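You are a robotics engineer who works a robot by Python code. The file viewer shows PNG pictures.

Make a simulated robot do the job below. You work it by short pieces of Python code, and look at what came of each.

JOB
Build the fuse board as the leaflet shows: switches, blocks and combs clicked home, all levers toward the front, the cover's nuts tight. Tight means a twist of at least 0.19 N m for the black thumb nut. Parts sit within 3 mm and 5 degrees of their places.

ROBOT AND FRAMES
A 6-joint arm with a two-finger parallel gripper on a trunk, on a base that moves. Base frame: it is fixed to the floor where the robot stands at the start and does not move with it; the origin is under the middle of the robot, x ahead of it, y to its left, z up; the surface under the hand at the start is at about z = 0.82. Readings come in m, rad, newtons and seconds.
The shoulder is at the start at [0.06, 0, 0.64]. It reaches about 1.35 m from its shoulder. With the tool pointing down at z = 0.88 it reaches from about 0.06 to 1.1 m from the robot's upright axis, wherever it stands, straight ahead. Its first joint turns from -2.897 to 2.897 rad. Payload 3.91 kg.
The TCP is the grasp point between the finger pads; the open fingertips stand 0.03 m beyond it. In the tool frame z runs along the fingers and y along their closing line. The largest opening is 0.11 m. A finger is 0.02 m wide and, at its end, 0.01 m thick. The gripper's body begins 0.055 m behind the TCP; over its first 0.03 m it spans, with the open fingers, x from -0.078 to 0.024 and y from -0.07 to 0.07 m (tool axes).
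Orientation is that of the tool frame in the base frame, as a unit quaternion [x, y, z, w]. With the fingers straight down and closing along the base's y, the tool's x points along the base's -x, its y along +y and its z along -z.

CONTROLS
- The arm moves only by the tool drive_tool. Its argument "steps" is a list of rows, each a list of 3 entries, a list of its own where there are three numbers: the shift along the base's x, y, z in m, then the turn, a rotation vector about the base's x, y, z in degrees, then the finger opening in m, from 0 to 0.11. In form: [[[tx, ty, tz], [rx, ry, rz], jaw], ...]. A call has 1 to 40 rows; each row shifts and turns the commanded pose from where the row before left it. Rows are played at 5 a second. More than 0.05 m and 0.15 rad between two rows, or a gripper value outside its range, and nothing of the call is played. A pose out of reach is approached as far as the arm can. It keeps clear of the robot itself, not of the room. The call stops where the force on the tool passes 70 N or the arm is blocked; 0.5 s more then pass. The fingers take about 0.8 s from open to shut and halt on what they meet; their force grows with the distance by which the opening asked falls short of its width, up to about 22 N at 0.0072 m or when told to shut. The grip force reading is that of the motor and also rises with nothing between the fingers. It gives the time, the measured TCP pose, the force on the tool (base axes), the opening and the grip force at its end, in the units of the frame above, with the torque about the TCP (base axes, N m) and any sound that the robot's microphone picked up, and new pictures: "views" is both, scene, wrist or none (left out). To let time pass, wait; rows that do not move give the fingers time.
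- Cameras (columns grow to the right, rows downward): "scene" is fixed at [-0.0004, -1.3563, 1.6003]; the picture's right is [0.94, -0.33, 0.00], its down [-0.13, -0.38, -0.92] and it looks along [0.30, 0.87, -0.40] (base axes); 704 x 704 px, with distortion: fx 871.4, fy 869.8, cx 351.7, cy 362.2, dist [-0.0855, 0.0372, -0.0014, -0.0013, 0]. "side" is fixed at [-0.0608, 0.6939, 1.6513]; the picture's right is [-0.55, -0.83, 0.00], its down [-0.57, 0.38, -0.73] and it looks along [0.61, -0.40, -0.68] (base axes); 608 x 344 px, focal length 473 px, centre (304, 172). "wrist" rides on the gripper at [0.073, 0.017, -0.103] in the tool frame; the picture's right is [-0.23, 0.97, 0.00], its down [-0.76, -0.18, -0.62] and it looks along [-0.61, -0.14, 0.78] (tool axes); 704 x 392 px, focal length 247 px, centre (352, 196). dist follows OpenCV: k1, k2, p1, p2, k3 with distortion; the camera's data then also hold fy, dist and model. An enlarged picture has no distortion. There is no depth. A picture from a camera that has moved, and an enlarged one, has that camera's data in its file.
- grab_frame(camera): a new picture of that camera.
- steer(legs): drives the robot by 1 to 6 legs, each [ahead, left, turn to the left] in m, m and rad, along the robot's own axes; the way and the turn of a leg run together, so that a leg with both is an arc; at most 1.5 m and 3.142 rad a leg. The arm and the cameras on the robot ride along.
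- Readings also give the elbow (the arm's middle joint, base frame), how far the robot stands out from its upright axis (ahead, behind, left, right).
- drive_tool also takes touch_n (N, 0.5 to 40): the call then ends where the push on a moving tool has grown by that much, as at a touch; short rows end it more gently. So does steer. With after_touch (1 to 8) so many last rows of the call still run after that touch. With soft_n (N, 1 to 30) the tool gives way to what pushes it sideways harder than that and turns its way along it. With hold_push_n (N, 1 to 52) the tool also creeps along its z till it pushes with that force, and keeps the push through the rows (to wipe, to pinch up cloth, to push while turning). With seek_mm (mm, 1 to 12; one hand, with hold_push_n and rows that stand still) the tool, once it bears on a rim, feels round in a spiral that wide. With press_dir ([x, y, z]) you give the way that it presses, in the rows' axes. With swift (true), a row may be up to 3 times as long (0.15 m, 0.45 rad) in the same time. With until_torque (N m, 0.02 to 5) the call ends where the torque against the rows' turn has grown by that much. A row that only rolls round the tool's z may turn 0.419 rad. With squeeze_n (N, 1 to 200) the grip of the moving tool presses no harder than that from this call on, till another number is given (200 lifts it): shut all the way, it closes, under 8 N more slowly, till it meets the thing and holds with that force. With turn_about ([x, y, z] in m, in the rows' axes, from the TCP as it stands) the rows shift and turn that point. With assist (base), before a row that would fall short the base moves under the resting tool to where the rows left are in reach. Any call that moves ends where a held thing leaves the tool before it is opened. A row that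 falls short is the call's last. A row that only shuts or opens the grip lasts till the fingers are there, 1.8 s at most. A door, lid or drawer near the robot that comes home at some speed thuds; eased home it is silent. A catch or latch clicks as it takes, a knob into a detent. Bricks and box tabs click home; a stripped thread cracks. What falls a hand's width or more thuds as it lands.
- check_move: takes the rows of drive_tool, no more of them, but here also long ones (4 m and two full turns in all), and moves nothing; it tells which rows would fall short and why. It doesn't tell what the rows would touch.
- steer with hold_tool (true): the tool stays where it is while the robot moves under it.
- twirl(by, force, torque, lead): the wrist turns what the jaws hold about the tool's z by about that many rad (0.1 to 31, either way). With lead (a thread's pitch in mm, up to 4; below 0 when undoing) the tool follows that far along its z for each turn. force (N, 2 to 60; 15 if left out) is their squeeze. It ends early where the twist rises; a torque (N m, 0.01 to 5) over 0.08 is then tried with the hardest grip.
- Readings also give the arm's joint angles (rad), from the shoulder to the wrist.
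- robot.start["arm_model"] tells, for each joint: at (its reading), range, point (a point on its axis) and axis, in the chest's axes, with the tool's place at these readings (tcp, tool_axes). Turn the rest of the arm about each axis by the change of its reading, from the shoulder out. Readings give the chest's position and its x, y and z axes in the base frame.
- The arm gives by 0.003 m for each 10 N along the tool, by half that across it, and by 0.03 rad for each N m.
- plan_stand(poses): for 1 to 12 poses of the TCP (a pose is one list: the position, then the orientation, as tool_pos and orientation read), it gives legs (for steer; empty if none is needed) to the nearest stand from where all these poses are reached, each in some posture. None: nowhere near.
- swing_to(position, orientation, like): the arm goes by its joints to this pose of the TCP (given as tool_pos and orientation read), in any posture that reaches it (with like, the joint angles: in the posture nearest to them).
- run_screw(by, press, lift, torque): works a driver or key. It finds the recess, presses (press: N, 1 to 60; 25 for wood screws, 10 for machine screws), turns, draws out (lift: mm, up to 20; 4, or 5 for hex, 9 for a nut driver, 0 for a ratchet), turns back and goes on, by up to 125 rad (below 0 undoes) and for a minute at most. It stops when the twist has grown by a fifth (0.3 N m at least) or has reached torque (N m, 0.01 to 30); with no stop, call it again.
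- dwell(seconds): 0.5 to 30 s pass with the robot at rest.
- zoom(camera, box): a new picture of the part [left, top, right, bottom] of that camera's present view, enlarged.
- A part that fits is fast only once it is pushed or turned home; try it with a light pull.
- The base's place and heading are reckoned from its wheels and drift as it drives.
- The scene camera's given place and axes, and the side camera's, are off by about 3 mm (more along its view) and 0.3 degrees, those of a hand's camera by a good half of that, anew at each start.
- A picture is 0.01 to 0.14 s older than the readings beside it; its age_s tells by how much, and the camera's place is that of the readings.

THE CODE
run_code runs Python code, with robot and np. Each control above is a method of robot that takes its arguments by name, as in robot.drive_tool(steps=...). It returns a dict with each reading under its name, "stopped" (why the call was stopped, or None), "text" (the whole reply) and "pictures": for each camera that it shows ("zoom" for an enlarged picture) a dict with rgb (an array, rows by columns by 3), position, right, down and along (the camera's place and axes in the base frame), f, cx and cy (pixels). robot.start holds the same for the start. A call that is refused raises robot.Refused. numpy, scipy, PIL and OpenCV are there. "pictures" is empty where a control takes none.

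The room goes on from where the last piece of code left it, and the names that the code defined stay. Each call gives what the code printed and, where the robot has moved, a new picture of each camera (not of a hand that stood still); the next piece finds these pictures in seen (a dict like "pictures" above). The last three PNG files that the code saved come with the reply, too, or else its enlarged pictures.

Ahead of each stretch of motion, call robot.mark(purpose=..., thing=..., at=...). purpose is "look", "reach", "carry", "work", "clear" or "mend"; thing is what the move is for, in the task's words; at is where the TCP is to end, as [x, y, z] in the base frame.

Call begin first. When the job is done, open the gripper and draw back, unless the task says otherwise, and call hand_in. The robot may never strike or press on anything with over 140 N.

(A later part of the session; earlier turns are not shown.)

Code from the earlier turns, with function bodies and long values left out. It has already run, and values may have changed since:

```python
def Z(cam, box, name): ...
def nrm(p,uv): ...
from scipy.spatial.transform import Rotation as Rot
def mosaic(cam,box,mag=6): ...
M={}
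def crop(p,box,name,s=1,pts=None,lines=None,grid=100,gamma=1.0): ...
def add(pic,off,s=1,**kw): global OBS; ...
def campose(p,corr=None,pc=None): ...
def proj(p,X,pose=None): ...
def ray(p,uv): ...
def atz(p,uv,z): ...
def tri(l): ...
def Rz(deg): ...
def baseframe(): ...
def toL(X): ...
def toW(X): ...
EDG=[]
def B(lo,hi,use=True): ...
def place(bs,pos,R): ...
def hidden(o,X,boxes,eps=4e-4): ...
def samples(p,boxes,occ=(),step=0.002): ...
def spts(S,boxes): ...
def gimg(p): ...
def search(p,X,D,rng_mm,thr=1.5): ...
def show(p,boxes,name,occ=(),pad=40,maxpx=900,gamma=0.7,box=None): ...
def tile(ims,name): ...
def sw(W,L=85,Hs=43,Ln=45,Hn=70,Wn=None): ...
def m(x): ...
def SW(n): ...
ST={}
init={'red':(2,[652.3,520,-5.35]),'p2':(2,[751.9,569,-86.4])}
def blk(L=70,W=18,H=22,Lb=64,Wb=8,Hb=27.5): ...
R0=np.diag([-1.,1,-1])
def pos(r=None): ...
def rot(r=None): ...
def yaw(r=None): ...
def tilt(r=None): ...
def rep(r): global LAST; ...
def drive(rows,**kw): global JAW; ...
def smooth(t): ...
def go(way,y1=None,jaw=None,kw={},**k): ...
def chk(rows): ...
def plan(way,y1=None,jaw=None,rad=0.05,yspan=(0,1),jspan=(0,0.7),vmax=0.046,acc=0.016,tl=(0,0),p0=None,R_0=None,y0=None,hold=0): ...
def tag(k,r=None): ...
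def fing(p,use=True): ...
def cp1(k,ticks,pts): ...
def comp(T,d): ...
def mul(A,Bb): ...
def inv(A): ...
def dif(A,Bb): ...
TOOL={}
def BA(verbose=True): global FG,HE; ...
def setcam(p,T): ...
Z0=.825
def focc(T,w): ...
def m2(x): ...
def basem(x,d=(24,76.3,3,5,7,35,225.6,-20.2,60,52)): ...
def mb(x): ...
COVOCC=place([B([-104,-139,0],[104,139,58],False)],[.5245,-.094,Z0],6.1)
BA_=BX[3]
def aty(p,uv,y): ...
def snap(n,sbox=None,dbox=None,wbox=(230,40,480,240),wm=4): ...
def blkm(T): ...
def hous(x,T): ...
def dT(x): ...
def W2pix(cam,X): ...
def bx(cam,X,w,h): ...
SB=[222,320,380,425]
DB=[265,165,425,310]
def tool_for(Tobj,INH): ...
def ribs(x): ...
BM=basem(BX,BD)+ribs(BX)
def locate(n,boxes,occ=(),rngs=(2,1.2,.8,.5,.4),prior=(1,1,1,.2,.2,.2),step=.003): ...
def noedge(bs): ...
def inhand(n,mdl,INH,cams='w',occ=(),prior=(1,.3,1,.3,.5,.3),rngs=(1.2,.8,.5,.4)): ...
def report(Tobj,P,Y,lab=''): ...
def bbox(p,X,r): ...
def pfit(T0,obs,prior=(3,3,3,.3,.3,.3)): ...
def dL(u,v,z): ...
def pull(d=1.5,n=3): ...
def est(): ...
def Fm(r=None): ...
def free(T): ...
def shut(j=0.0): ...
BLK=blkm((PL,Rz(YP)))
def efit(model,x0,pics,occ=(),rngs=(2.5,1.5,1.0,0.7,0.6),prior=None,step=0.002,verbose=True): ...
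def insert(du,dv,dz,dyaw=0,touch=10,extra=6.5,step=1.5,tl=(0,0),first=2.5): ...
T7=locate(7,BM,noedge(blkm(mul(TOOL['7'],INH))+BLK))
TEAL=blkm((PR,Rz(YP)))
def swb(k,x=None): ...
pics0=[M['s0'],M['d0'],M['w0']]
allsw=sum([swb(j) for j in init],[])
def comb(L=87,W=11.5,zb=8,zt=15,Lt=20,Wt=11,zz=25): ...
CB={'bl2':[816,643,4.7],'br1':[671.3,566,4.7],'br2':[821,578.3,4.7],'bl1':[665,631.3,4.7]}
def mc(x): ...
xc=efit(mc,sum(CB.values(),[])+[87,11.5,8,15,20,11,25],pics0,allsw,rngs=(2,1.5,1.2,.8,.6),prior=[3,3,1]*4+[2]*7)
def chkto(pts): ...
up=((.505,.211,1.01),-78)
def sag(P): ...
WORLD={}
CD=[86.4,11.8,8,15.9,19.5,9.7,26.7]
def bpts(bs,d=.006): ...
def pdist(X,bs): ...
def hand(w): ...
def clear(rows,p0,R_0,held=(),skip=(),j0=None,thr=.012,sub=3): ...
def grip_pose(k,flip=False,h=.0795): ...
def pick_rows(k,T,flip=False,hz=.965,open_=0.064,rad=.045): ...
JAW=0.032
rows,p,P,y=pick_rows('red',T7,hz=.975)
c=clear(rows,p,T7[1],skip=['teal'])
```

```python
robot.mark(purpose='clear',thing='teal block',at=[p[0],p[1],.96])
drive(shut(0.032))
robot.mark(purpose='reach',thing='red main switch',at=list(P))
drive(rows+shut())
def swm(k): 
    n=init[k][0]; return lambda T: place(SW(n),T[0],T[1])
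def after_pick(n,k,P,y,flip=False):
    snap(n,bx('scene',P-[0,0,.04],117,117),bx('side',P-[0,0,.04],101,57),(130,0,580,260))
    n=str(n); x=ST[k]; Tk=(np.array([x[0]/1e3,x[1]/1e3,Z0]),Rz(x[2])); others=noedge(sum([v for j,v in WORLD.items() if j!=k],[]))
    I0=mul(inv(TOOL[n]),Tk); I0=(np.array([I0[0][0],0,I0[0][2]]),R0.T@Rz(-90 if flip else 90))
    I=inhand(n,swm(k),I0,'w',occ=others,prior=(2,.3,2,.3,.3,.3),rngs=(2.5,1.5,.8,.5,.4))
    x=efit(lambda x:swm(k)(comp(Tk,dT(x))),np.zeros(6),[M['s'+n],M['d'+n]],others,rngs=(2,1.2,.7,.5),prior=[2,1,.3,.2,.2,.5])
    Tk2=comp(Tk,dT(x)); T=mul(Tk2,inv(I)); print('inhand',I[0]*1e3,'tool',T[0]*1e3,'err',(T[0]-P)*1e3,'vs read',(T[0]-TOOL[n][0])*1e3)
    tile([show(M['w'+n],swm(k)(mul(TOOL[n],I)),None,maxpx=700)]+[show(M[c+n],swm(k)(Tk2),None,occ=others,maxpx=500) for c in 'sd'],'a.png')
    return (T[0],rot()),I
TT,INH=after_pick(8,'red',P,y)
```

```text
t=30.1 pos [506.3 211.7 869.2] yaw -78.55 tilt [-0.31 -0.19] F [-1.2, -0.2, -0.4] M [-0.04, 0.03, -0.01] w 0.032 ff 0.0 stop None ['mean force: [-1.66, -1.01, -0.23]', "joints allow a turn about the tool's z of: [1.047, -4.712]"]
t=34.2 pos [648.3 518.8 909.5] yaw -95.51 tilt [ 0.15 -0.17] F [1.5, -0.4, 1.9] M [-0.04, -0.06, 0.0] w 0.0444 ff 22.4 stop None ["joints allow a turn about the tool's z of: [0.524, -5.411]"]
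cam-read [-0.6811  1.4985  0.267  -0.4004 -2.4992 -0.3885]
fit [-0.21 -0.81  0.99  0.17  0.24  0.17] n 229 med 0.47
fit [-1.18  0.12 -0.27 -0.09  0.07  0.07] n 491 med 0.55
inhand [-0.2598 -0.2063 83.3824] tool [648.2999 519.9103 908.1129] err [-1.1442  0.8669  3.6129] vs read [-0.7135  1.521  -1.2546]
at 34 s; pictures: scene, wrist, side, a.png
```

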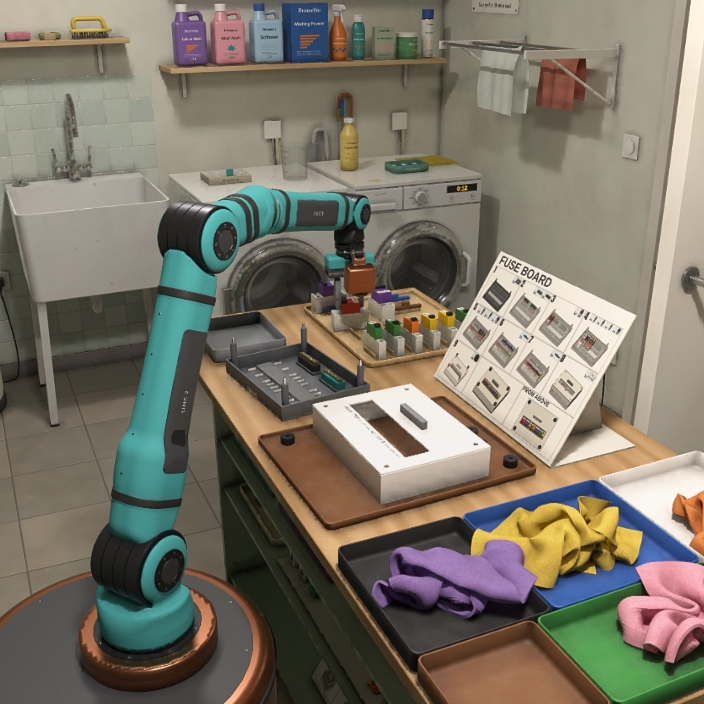

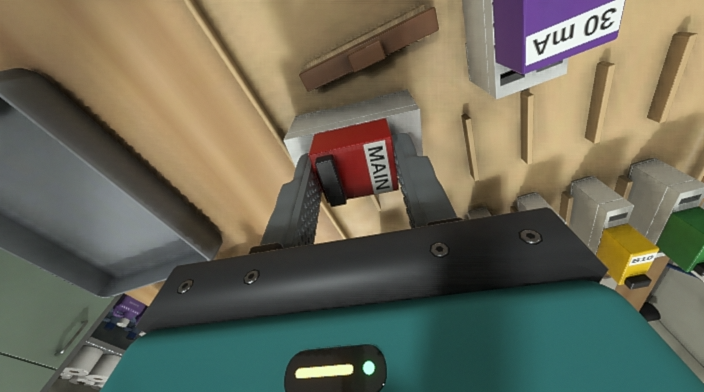

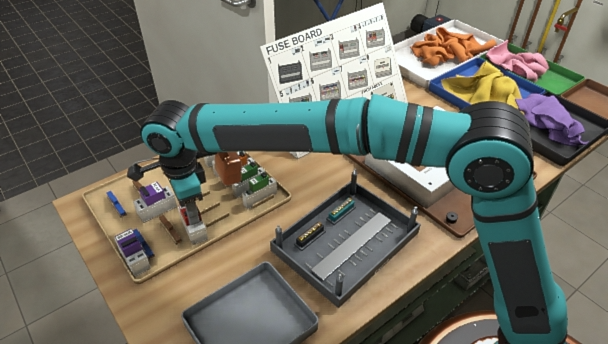

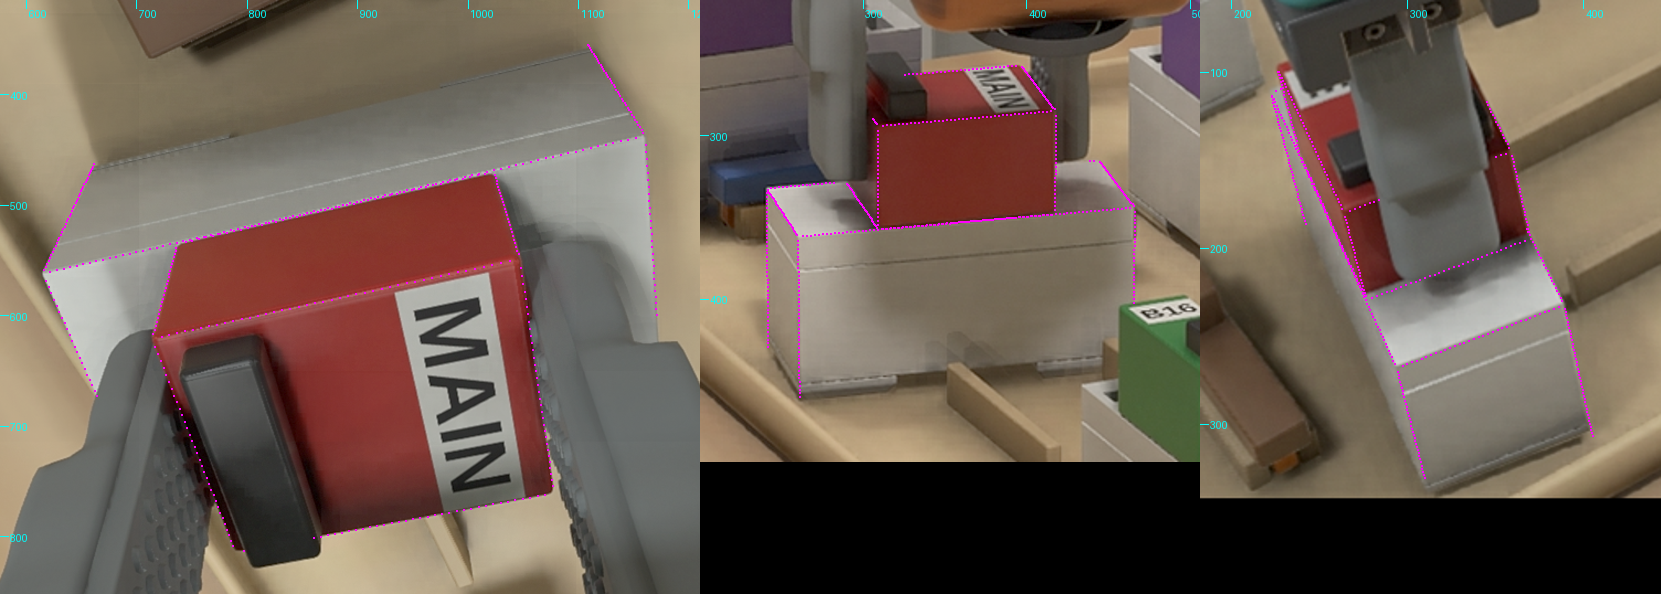

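```python
def sag(P):
    P=np.asarray(P); return np.array([0.0,0.0055*P[1],-0.003*(P[0]**2+P[1]**2)])
SLOT={'red':90,'p1':54,'y1':27,'g1':9,'or':-9,'p2':-36,'g2':-63,'g3':-81,'y2':-99}
def slot(k): return toW([-.020,SLOT[k]/1e3,.826])
def carry_sw(k,TT,INH,dv=0,hov=.013,flip=False,hz=None,rad=.05,side=0):
    Tt=tool_for((slot(k)+dL(0,dv,hov*1e3),Rz(BA_)),(INH[0],R0.T@Rz(-90 if flip else 90)))
    p=TT[0]; G=Tt[0]-(sag(Tt[0])-sag(p)); hz=hz or .932+INH[0][2]
    y=BA_+(90 if flip else -90)
    rows=plan([[p[0],p[1],hz],np.r_[(G+dL(0,side,0))[:2],hz],G],y,p0=p,rad=rad,yspan=(.15,.75))
    c=clear(rows,p,rot(),held=swm(k)(INH),skip=[k],j0=.0447) if False else clear([[a,b,.0447] for a,b,j in rows],p,rot(),held=swm(k)(INH),skip=[k],j0=.0447)
    return rows,Tt,c
def at_hover(n,k,INH,Tt):
    snap(n,SB,DB,(0,0,704,260)); n=str(n)
    ref=sum([WORLD[j] for j in WORLD if j in('base','blk','teal') or j in DONE],[])
    T=locate(n,ref,noedge(swm(k)(mul(TOOL[n],INH))))
    print('err',(T[0]-Tt[0])@Rz(BA_)*1e3)
    report(mul(T,INH),slot(k),BA_,'nom'); out={}
    for cams in['w','sd','wsd']:
        I=inhand(n,swm(k),INH,cams,occ=noedge(ref),prior=(1,1,1,.3,.3,.3)); report(mul(T,I),slot(k),BA_,cams); out[cams]=I
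    Th=mul(T,I)
    show(M['w'+n],ref+swm(k)(Th),'a.png',maxpx=1200,box=[500,0,2200,1000])
    tile([show(M[c+n],ref+swm(k)(Th),None,maxpx=700,box=bbox(M[c+n],Th[0]+[0,0,.025],175),gamma=.6) for c in 'sd'],'b.png')
    return T,out
DONE=[]
rows,Tt,c=carry_sw('red',TT,INH)
assert min([v[0] for v in c.values()]+[99])>4
robot.mark(purpose='carry',thing='red main switch',at=list(Tt[0]-[0,0,.013]))
drive(rows)
T,II=at_hover(9,'red',INH,Tt)
```

```text
clearance {'base': (4.9, 13)} of 14
t=38.2 pos [398.5 334.5 921.1] yaw -78.72 tilt [ 0.03 -0.32] F [-0.1, 0.2, -1.5] M [0.02, 0.0, 0.01] w 0.0444 ff 21.9 stop None ["joints allow a turn about the tool's z of: [0.873, -5.061]"]
cam-read [-1.2364  0.0842 -0.9281  2.4047 -3.0743 -0.6501]
fit [ 1.7  -0.36  0.77  0.15 -0.22  0.03] n 561 med 0.44
tool [397.9724 335.5009 920.7884] minus read [-0.5276  1.0009 -0.3116] [-0.3447  0.1553 -0.0119]
err [ 0.3182 -0.4865 -1.594 ]
nom off(u,v,z) [ 0.46 -0.98 11.41] rot [-0.17  0.14 -0.22]
fit [ 0.02 -0.22  0.05 -0.19 -0.02  0.04] n 225 med 0.32
w off(u,v,z) [ 0.49 -1.2  11.46] rot [-0.36  0.12 -0.19]
fit [ 0.2   0.    0.56  0.15 -0.22 -0.22] n 475 med 0.66
sd off(u,v,z) [ 0.67 -0.98 11.97] rot [-0.02 -0.08 -0.45]
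fit [ 0.11 -0.08  0.44 -0.07 -0.1  -0.1 ] n 696 med 0.49
wsd off(u,v,z) [ 0.57 -1.06 11.85] rot [-0.23  0.03 -0.33]
at 38 s; pictures: scene, wrist, side, a.png, b.png
```

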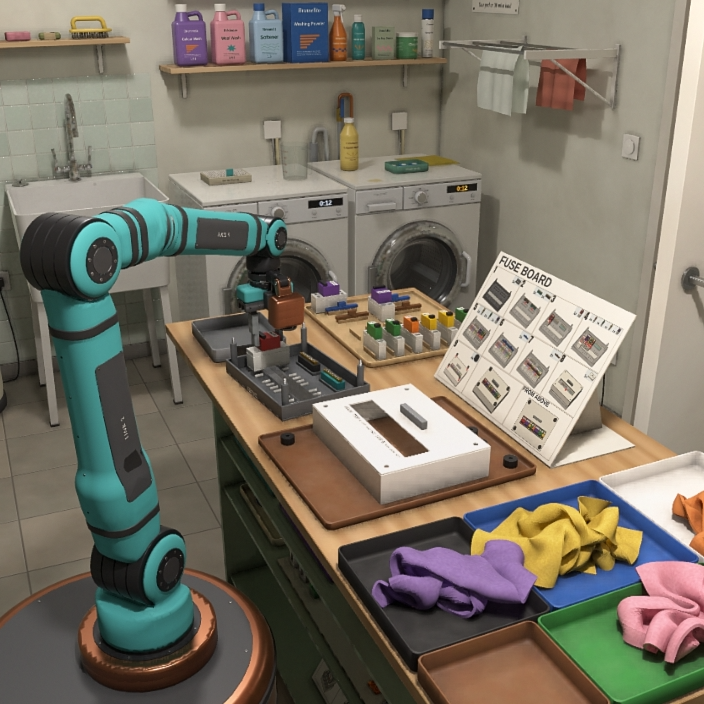

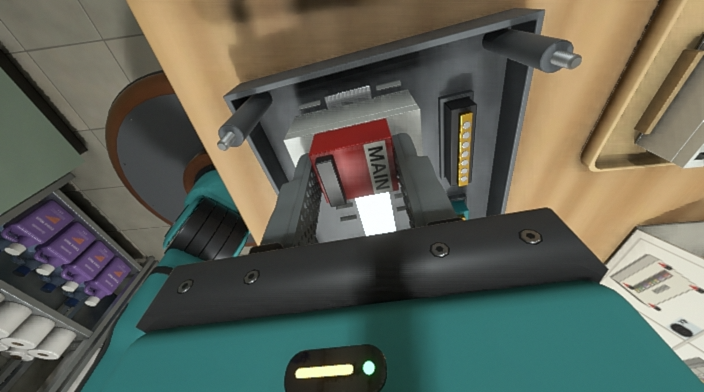

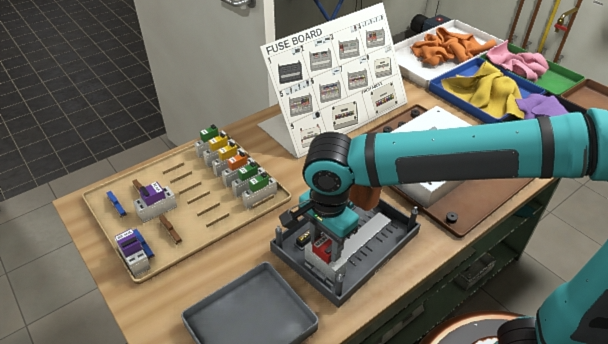

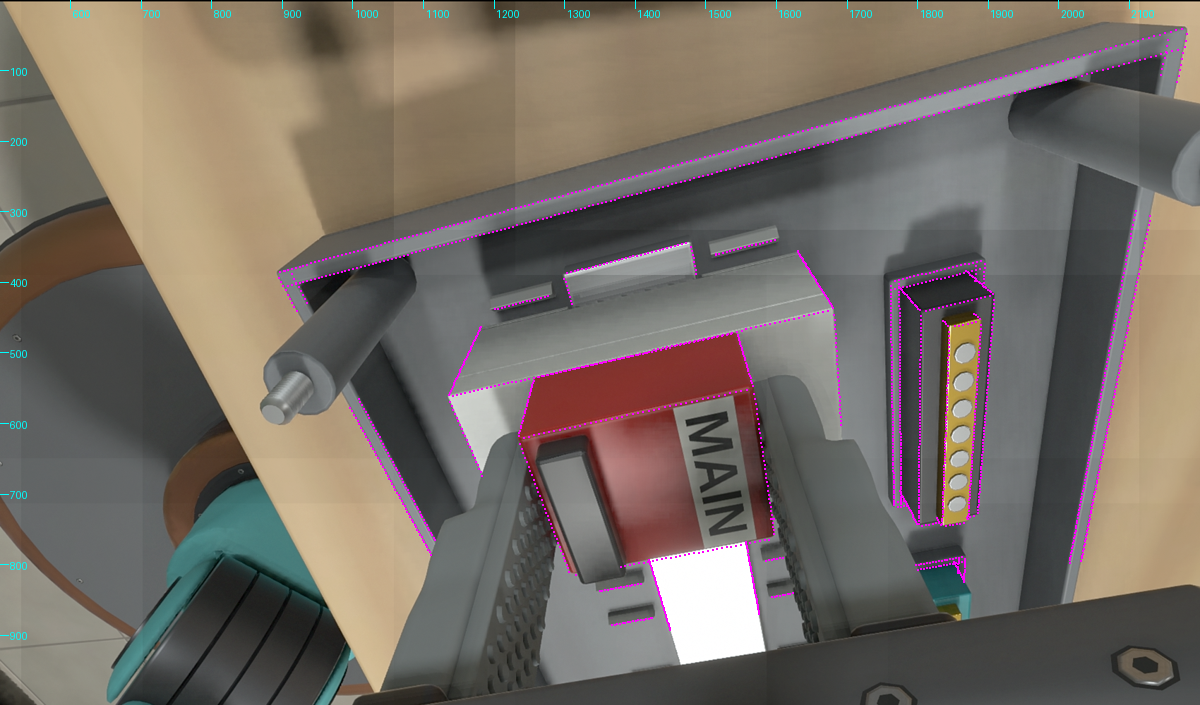

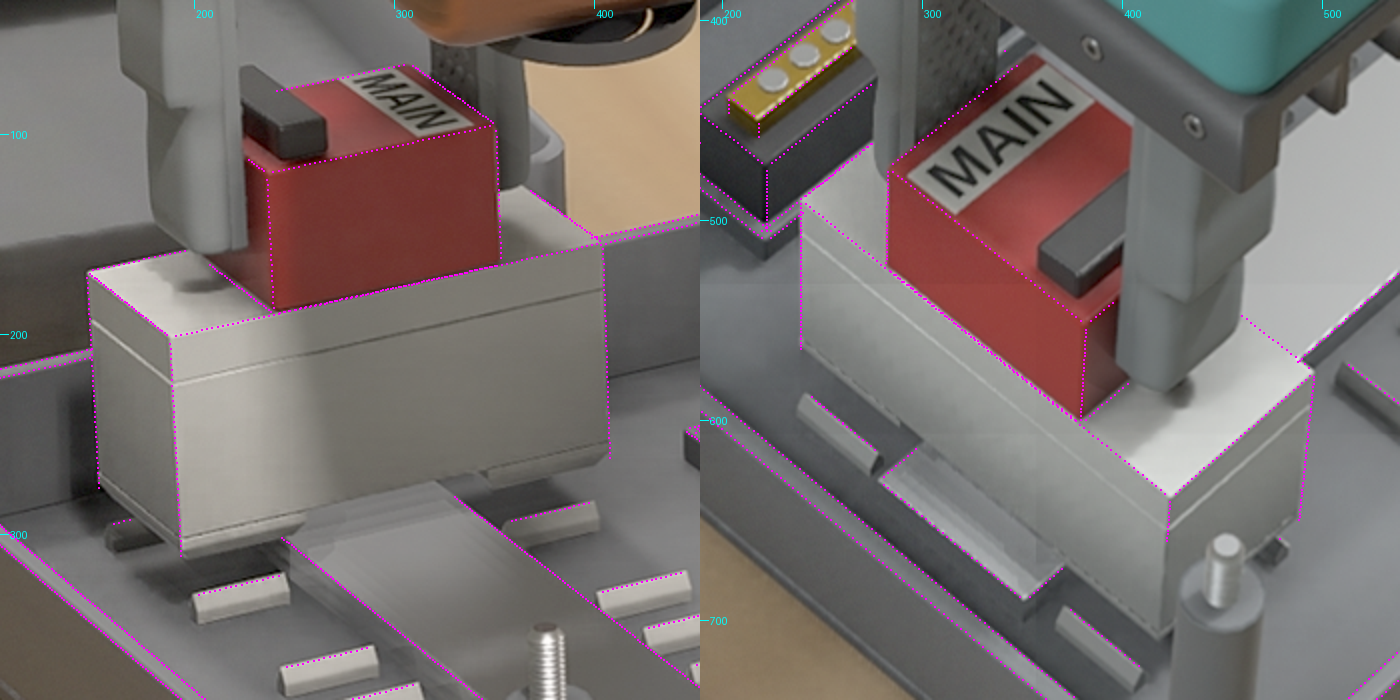

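```python
robot.mark(purpose='work',thing='red main switch',at=list(pos()+dL(-.55,1.08,-11.8)))
r=insert(-.55,1.08,-11.8,.3,touch=15,extra=8.5,step=2,tl=(.15,0),first=3.5)
if 'snap' in r['text'] or 'click' in r['text']: pull(1.7)
def after_ins(n,k,INH):
    snap(n,SB,DB,(0,0,704,260)); n=str(n)
    ref=sum([WORLD[j] for j in WORLD if j in('base','blk','teal') or j in DONE],[])
    T=locate(n,ref,noedge(swm(k)(mul(TOOL[n],INH))))
    report(mul(T,INH),slot(k),BA_,'nom')
    I=inhand(n,swm(k),INH,'wsd',occ=noedge(ref),prior=(1,1,1,.3,.3,.3)); Th=mul(T,I); report(Th,slot(k),BA_,'seen')
    tile([show(M[c+n],ref+swm(k)(Th),None,maxpx=600,box=bbox(M[c+n],Th[0]+[0,0,.025],175),gamma=.6) for c in 'sd'],'b.png')
    return T,Th
T,Th=after_ins(10,'red',II['wsd'])
```

```text
t=40.8 pos [398.4 335.7 912.2] yaw -78.23 tilt [ 0.11 -0.23] F [-3.8, 1.4, -1.5] M [0.03, -0.06, -0.04] w 0.0444 ff 21.7 stop stopped in row 10: the force on the tool changed by as much as was asked; the commanded pose now lies on the row's line, as far along as the tool got ["joints allow a turn about the tool's z of: [0.873, -5.061]", 'heard: snap', "stopped in row 10: the force on the tool changed by as much as was asked; the commanded pose now lies on the row's line, as far along as the tool got"]
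t=41.6 pos [398.3 335.6 912.3] yaw -78.07 tilt [ 0.11 -0.23] F [1.7, 3.2, -8.3] M [0.03, 0.0, 0.15] w 0.0444 ff 22.4 stop None ['mean force: [0.67, 3.23, -7.15]', "joints allow a turn about the tool's z of: [0.873, -5.061]"]
rise 0.09999999999998899 {'mean force': [0.67, 3.23, -7.15]}
cam-read [-0.1034  0.0509 -1.1341  0.1552 -0.7415  2.135 ]
fit [ 0.96 -0.96 -0.79 -0.41  0.12 -0.  ] n 400 med 0.62
tool [397.1934 336.2949 913.6554] minus read [-1.1066  0.6949  1.3554] [ 0.183  -0.3722 -0.0608]
nom off(u,v,z) [0.77 0.6  4.72] rot [ 0.26 -0.52  0.27]
fit [-0.73 -0.49 -1.7   0.11  0.27 -0.18] n 650 med 0.67
seen off(u,v,z) [0.06 0.11 3.01] rot [ 0.37 -0.25  0.09]
at 42 s; pictures: scene, wrist, side, b.png
```

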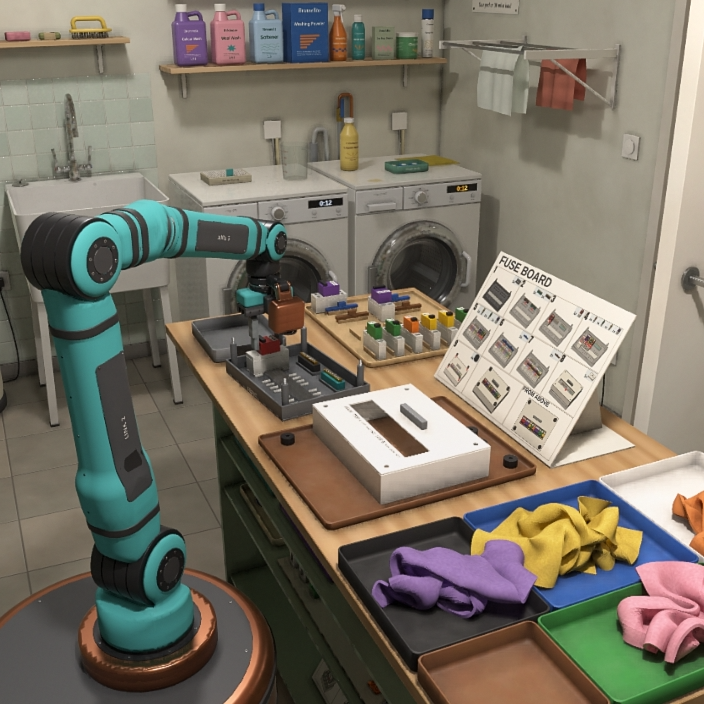

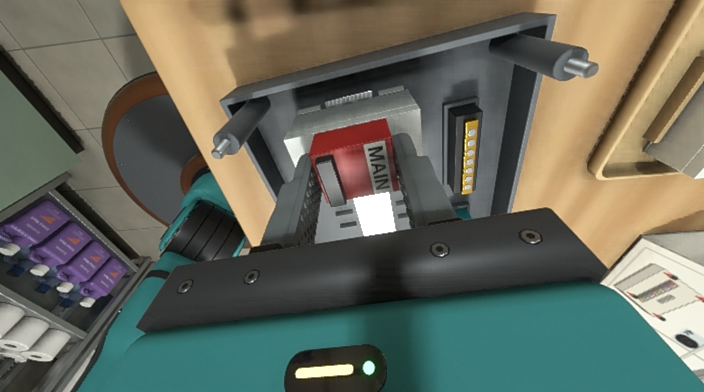

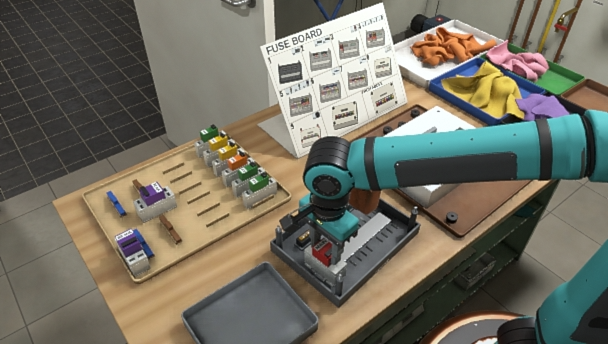

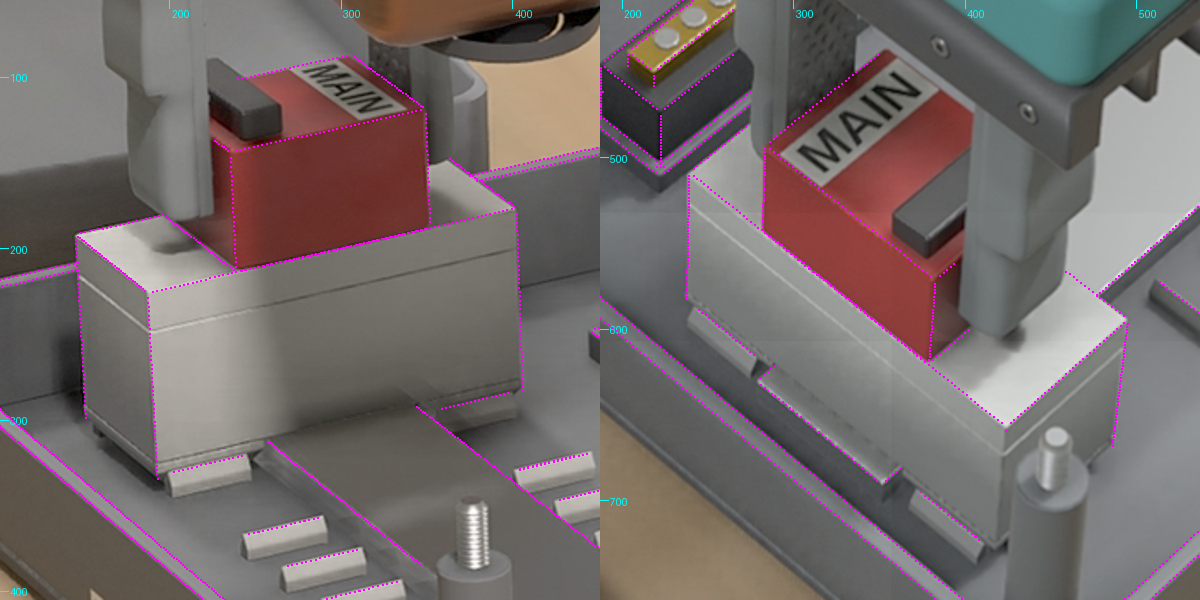

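```python
def slot(k): return toW([-.020,SLOT[k]/1e3,.829])
def done_sw(k,Th,INH):
    WORLD[k]=swm(k)((slot(k),Rz(BA_))); DONE.append(k)
    return (mul(Th,inv(INH))[0],rot())
NAME={'red':'red main switch','p1':'purple switch','p2':'purple switch','y1':'yellow switch','y2':'yellow switch','g1':'green switch','g2':'green switch','g3':'green switch','or':'orange switch'}
def next_pick(prev,k,T,n,flip=False):
    global JAW,P,y
    j=JAW; JAW=.062
    rows,p,P,y=pick_rows(k,T,flip,hz=.975,open_=.062)
    c=clear(rows,p,T[1]); JAW=j
    assert min([v[0] for v in c.values()]+[99])>3.5
    robot.mark(purpose='clear',thing=NAME[prev],at=[p[0],p[1],.96])
    drive(shut(0.062))
    robot.mark(purpose='reach',thing=NAME[k],at=list(P))
    drive(rows+shut())
    return after_pick(n,k,P,y,flip)
T=done_sw('red',Th,INH); print(T[0])
TT,INH=next_pick('red','p1',T,11)
```

```text
[0.397  0.3356 0.9124]
clearance {'red': (8.1, 0), 'p1': (7.9, 13)} of 14
t=43.1 pos [398.1 335.6 912.4] yaw -78.07 tilt [ 0.11 -0.23] F [0.8, 0.5, 0.6] M [-0.01, -0.01, 0.03] w 0.0615 ff 0.1 stop None ['mean force: [0.68, -0.13, -0.8]', "joints allow a turn about the tool's z of: [0.873, -5.061]"]
t=47.4 pos [640.5 657.2 904.9] yaw -86.51 tilt [-0.17  0.16] F [-1.0, -0.9, 0.6] M [0.03, -0.01, 0.0] w 0.0446 ff 21.5 stop None ["joints allow a turn about the tool's z of: [0.524, -5.236]"]
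cam-read [-2.3262  0.4819 -1.4256  0.4725 -0.8375  1.5081]
fit [ 0.07 -1.22  0.44  0.54  0.06 -0.04] n 223 med 0.44
fit [ 0.1  -0.35 -0.2  -0.04  0.11  0.02] n 444 med 0.66
inhand [ 1.7788  0.0655 80.1678] tool [640.3938 657.4645 904.9857] err [ 0.1844 -1.307   0.4857] vs read [-0.4194  1.4087 -0.6296]
at 47 s; pictures: scene, wrist, side, a.png
```

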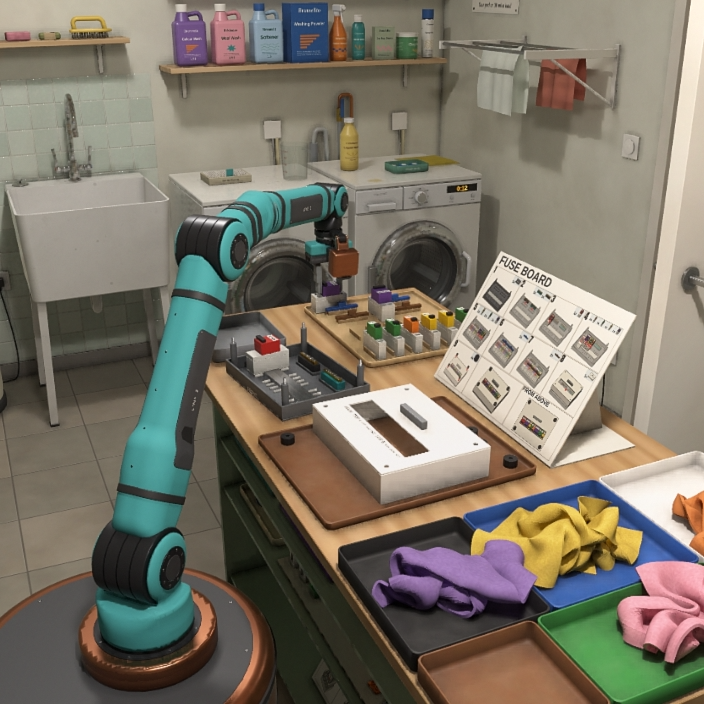

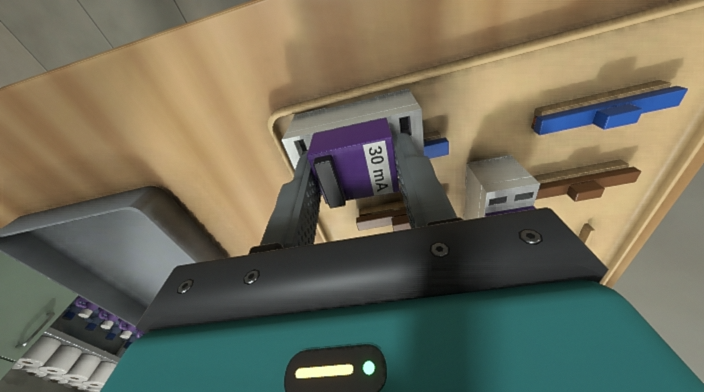

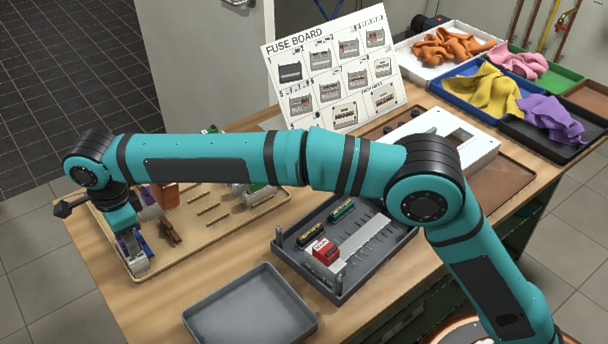

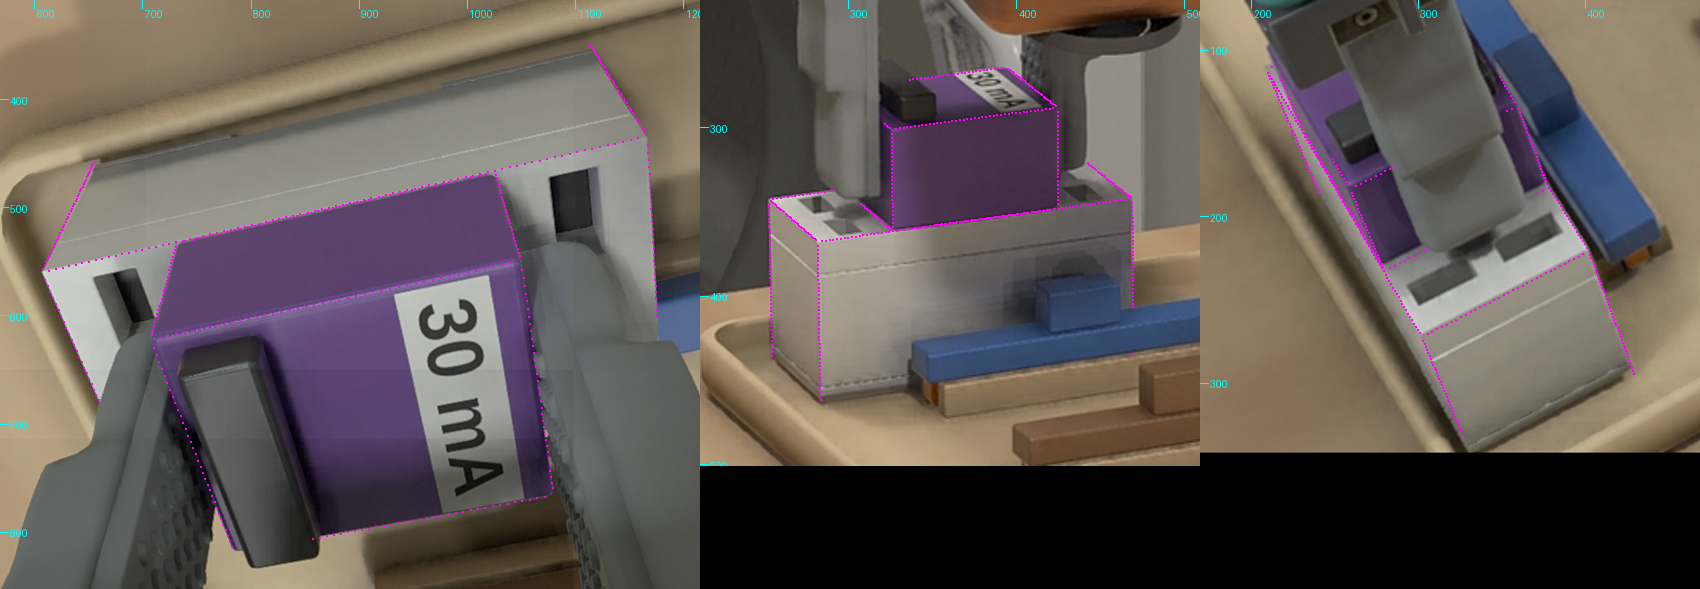

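```python
def refs(): return sum([WORLD[j] for j in WORLD if j in('base','blk','teal') or j in DONE],[])
def measure(n,mdl,INH,P_,Y_,showw=True,r=175,zc=.025,pr=(2,2,2,.25,.25,.25),wr=(1,.7,.5,.4)):
    snap(n,SB,DB,(0,0,704,260)); n=str(n); ref=refs()
    Th0=mul(TOOL[n],INH); best=None
    for d0 in [(0,0,0),(0,0,-1),(1,0,0),(-1,0,0),(0,1,0),(0,-1,0)]:
        Ts=comp(Th0,dT(np.r_[d0,0,0,0]))
        x=efit(lambda x:mdl(comp(Ts,dT(x))),np.zeros(6),[M['s'+n],M['d'+n]],noedge(ref),rngs=(2,1.2,.8,.5),prior=pr,verbose=False)
        Tq=comp(Ts,dT(x)); bxs=mdl(Tq); sc=0
        for c in 'sd':
            p=M[c+n]; S=samples(p,bxs,noedge(ref)+p['occ'])
            if len(S)==0: continue
            X,D=spts(S,bxs); q,nn,ok,s_=search(p,X,D,.7); e=((proj(p,X)-q)*nn).sum(1); sc+=(np.exp(-.5*(e/.8)**2)*ok).sum()
        if best is None or sc>best[0]: best=(sc,Tq)
    Tsd=best[1]; report(Tsd,P_,Y_,'sd ')
    T0=(Tsd[0]-TOOL[n][1]@INH[0],TOOL[n][1]); TOOL[n]=T0; setcam(M['w'+n],mul(T0,HE)); M['w'+n]['occ']=focc(T0,M['w'+n]['w'])[:5]
    T=locate(n,ref,noedge(mdl(mul(T0,INH))),rngs=wr,prior=(.7,.7,.7,.2,.2,.2))
    report(mul(T,INH),P_,Y_,'nom')
    I=inhand(n,mdl,INH,'w',occ=noedge(ref),prior=(1,1,1,.3,.3,.3)); report(mul(T,I),P_,Y_,'w  ')
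    I=inhand(n,mdl,I,'wsd',occ=noedge(ref),prior=(1,1,1,.3,.3,.3),rngs=(.8,.5,.4)); Th=mul(T,I); report(Th,P_,Y_,'all')
    if showw: show(M['w'+n],ref+mdl(Th),'a.png',maxpx=1100,box=[500,0,2200,1000])
    tile([show(M[c+n],ref+mdl(Th),None,maxpx=600,box=bbox(M[c+n],Th[0]+[0,0,zc],r),gamma=.6) for c in 'sd'],'b.png')
    return T,Th
def do_carry(k,n,flip=False):
    rows,Tt,c=carry_sw(k,TT,INH,dv=-3.5,hov=.011,flip=flip,side=-10,rad=.04)
    assert min([v[0] for v in c.values()]+[99])>3
    robot.mark(purpose='carry',thing=NAME[k],at=list(Tt[0]+dL(0,3.5,-11)))
    drive(rows)
    return measure(n,swm(k),INH,slot(k),BA_)
T,Th=do_carry('p1',12)
```

```text
clearance {'bl1': (5.6, 0), 'red': (2.3, 16), 'base': (5.4, 16)} of 17
Traceback (most recent call last):
  File "code35", line 29, in <module>
    T,Th=do_carry('p1',12)
         ~~~~~~~~^^^^^^^^^
  File "code35", line 25, in do_carry
    assert min([v[0] for v in c.values()]+[99])>3
           ^^^^^^^^^^^^^^^^^^^^^^^^^^^^^^^^^^^^^^
AssertionError
at 47 s; pictures: none, as the robot has not moved
```

```python
def sag(P):
    P=np.asarray(P); return np.array([0.0,0.003*P[1],-0.003*(P[0]**2+P[1]**2)])
def do_carry(k,n,flip=False):
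    rows,Tt,c=carry_sw(k,TT,INH,dv=-3.5,hov=.011,flip=flip,side=-10,rad=.04)
    assert min([v[0] for v in c.values()]+[99])>2.5
    robot.mark(purpose='carry',thing=NAME[k],at=list(Tt[0]+dL(0,3.5,-11)))
    drive(rows)
    return measure(n,swm(k),INH,slot(k),BA_)
T,Th=do_carry('p1',12)
```

```text
clearance {'bl1': (5.6, 0), 'red': (3.2, 16), 'base': (5.4, 16)} of 17
t=51.3 pos [408.2 294.9 920. ] yaw -78.39 tilt [0.38 0.28] F [0.4, 0.8, -2.6] M [0.02, -0.02, -0.03] w 0.0446 ff 22.1 stop None ["joints allow a turn about the tool's z of: [0.873, -5.061]"]
cam-read [-1.193   1.8799 -1.5789 -0.933  -1.9725  0.3715]
sd  off(u,v,z) [ 1.72 -3.88 10.79] rot [ 0.63  0.11 -0.16]
fit [ 0.3   0.08  0.03  0.06 -0.06  0.08] n 734 med 0.5
tool [407.8146 295.0026 919.9177] minus read [-0.3854  0.1026 -0.0823] [-0.1198  0.0069 -0.0853]
nom off(u,v,z) [ 1.72 -3.66 10.76] rot [ 0.85  0.29 -0.19]
fit [-0.01 -0.39 -0.26 -0.21 -0.05  0.04] n 164 med 0.26
w   off(u,v,z) [ 1.71 -4.05 10.5 ] rot [ 0.64  0.24 -0.15]
fit [ 0.03  0.    0.24 -0.16 -0.07 -0.04] n 594 med 0.42
all off(u,v,z) [ 1.74 -4.05 10.73] rot [ 0.48  0.17 -0.19]
at 51 s; pictures: scene, wrist, side, a.png, b.png
```

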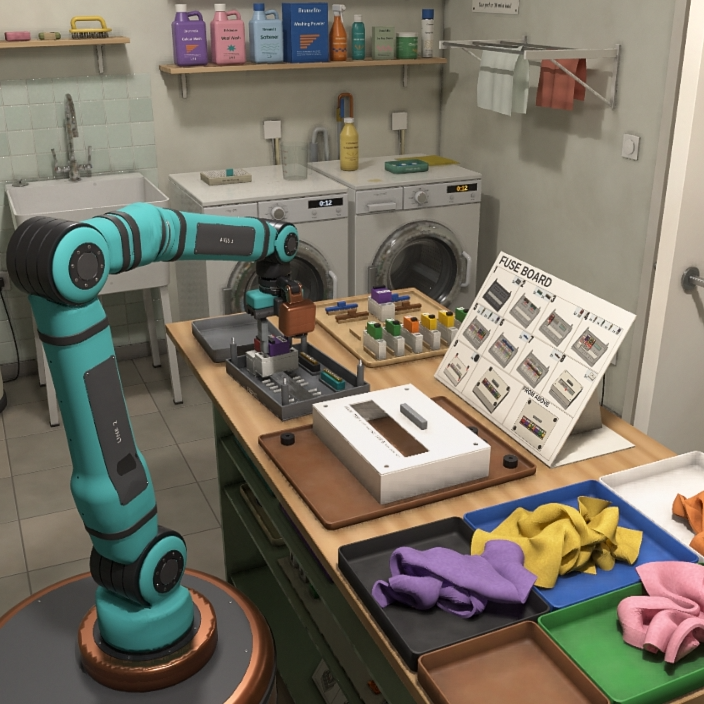

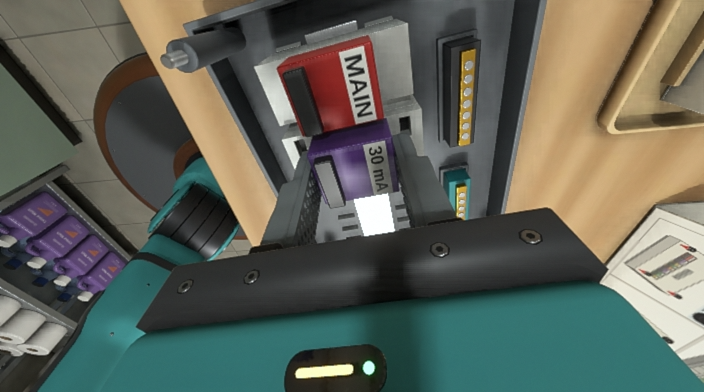

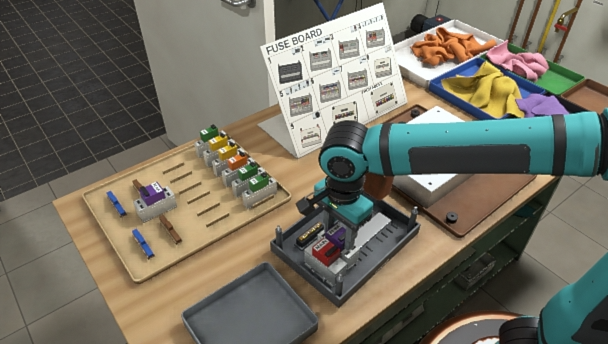

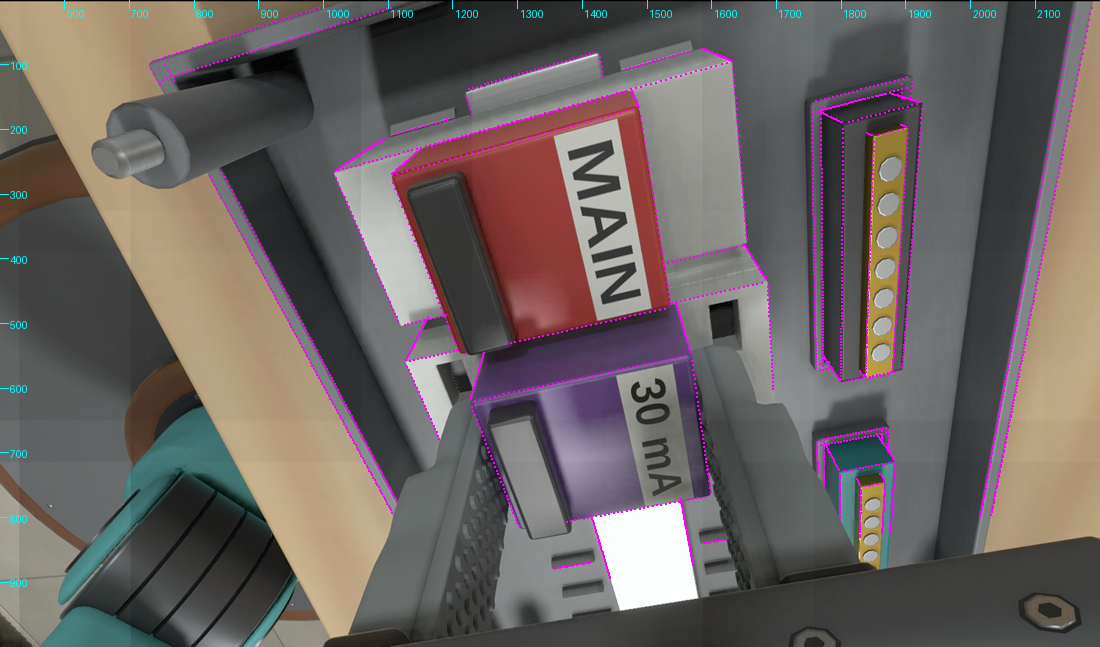

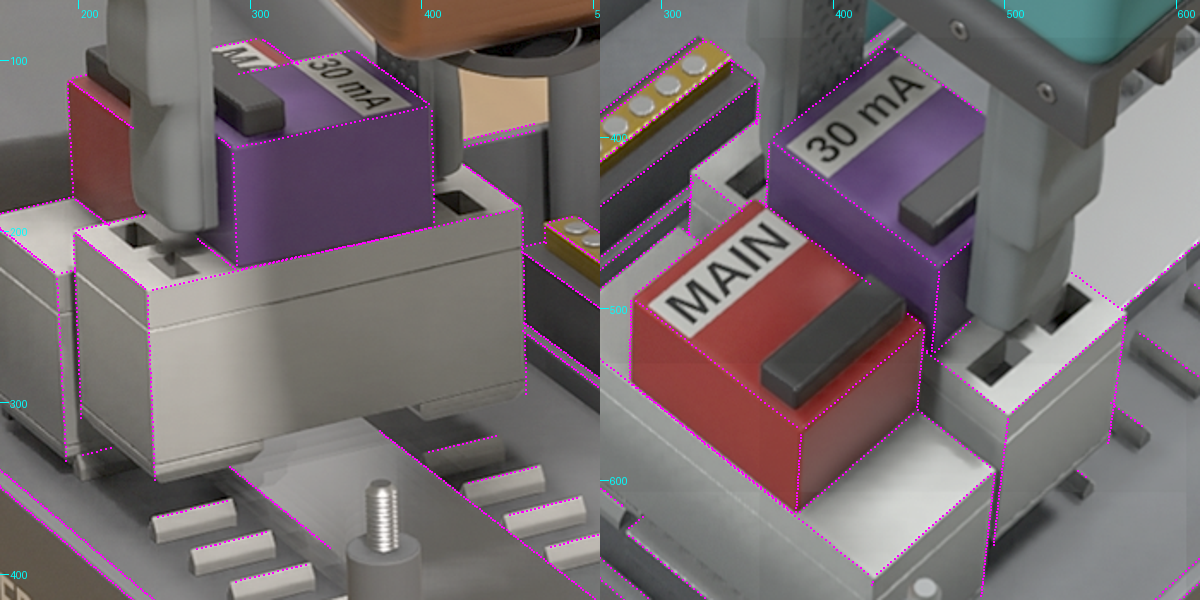

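```python
def seat(T,Th,P_,Y_,touch=15,extra=8.5,step=2,first=4,g=.8,bias=(0,0)):
    w=Rot.from_matrix(Rz(Y_)@Th[1].T).as_rotvec()*g
    d=(P_-Th[0])-np.cross(w,Th[0]-T[0]); d=d@Rz(BA_)*1e3; wl=np.degrees(w)@Rz(BA_)
    print('shift',d,'turn',wl)
    return insert(d[0]+bias[0],d[1]+bias[1],d[2],wl[2],touch=touch,extra=extra,step=step,tl=wl[:2],first=first)
def do_seat(k,n,T,Th):
    robot.mark(purpose='work',thing=NAME[k],at=list(T[0]+slot(k)-Th[0]))
    r=seat(T,Th,slot(k),BA_,bias=(0,-.1))
    if 'snap' in r['text'] or 'click' in r['text']: pull(1.5)
    return measure(n,swm(k),INH,slot(k),BA_,showw=False)
T,Th=do_seat('p1',13,T,Th)
```

```text
shift [ -1.9203   4.5883 -10.7206] turn [-0.3844 -0.1337  0.1505]
t=53.8 pos [404.2 298.9 909.5] yaw -78.23 tilt [-0.06 -0.25] F [6.1, -1.7, -2.7] M [-0.06, -0.03, 0.07] w 0.0446 ff 21.9 stop stopped in row 10: the force on the tool changed by as much as was asked; the commanded pose now lies on the row's line, as far along as the tool got ["joints allow a turn about the tool's z of: [0.873, -5.061]", 'heard: snap', "stopped in row 10: the force on the tool changed by as much as was asked; the commanded pose now lies on the row's line, as far along as the tool got"]
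t=54.7 pos [404.2 298.9 909.5] yaw -78.23 tilt [-0.06 -0.25] F [7.8, 0.7, -5.7] M [0.0, -0.02, 0.09] w 0.0446 ff 22.1 stop None ['mean force: [7.92, 1.12, -5.25]', "joints allow a turn about the tool's z of: [0.873, -5.061]"]
rise 0.0 {'mean force': [7.92, 1.12, -5.25]}
cam-read [-0.9242  1.6059  0.296   0.8284 -1.57    1.8043]
sd  off(u,v,z) [-0.48  0.26 -0.17] rot [ 0.3  -0.04  0.14]
fit [0.15 0.64 0.2  0.03 0.03 0.11] n 700 med 0.48
tool [404.7332 299.1851 908.7989] minus read [ 0.5332  0.2851 -0.7011] [-0.0257  0.0531 -0.1666]
nom off(u,v,z) [ 0.12  0.45 -0.37] rot [ 0.42 -0.12 -0.1 ]
fit [-0.19 -0.1   0.03 -0.08  0.12  0.1 ] n 117 med 0.2
w   off(u,v,z) [-0.07  0.35 -0.34] rot [ 0.34  0.01 -0.01]
fit [-0.08  0.06  0.01 -0.04 -0.05 -0.17] n 501 med 0.63
all off(u,v,z) [-0.15  0.41 -0.33] rot [ 0.3  -0.05 -0.18]
at 55 s; pictures: scene, wrist, side, b.png
```

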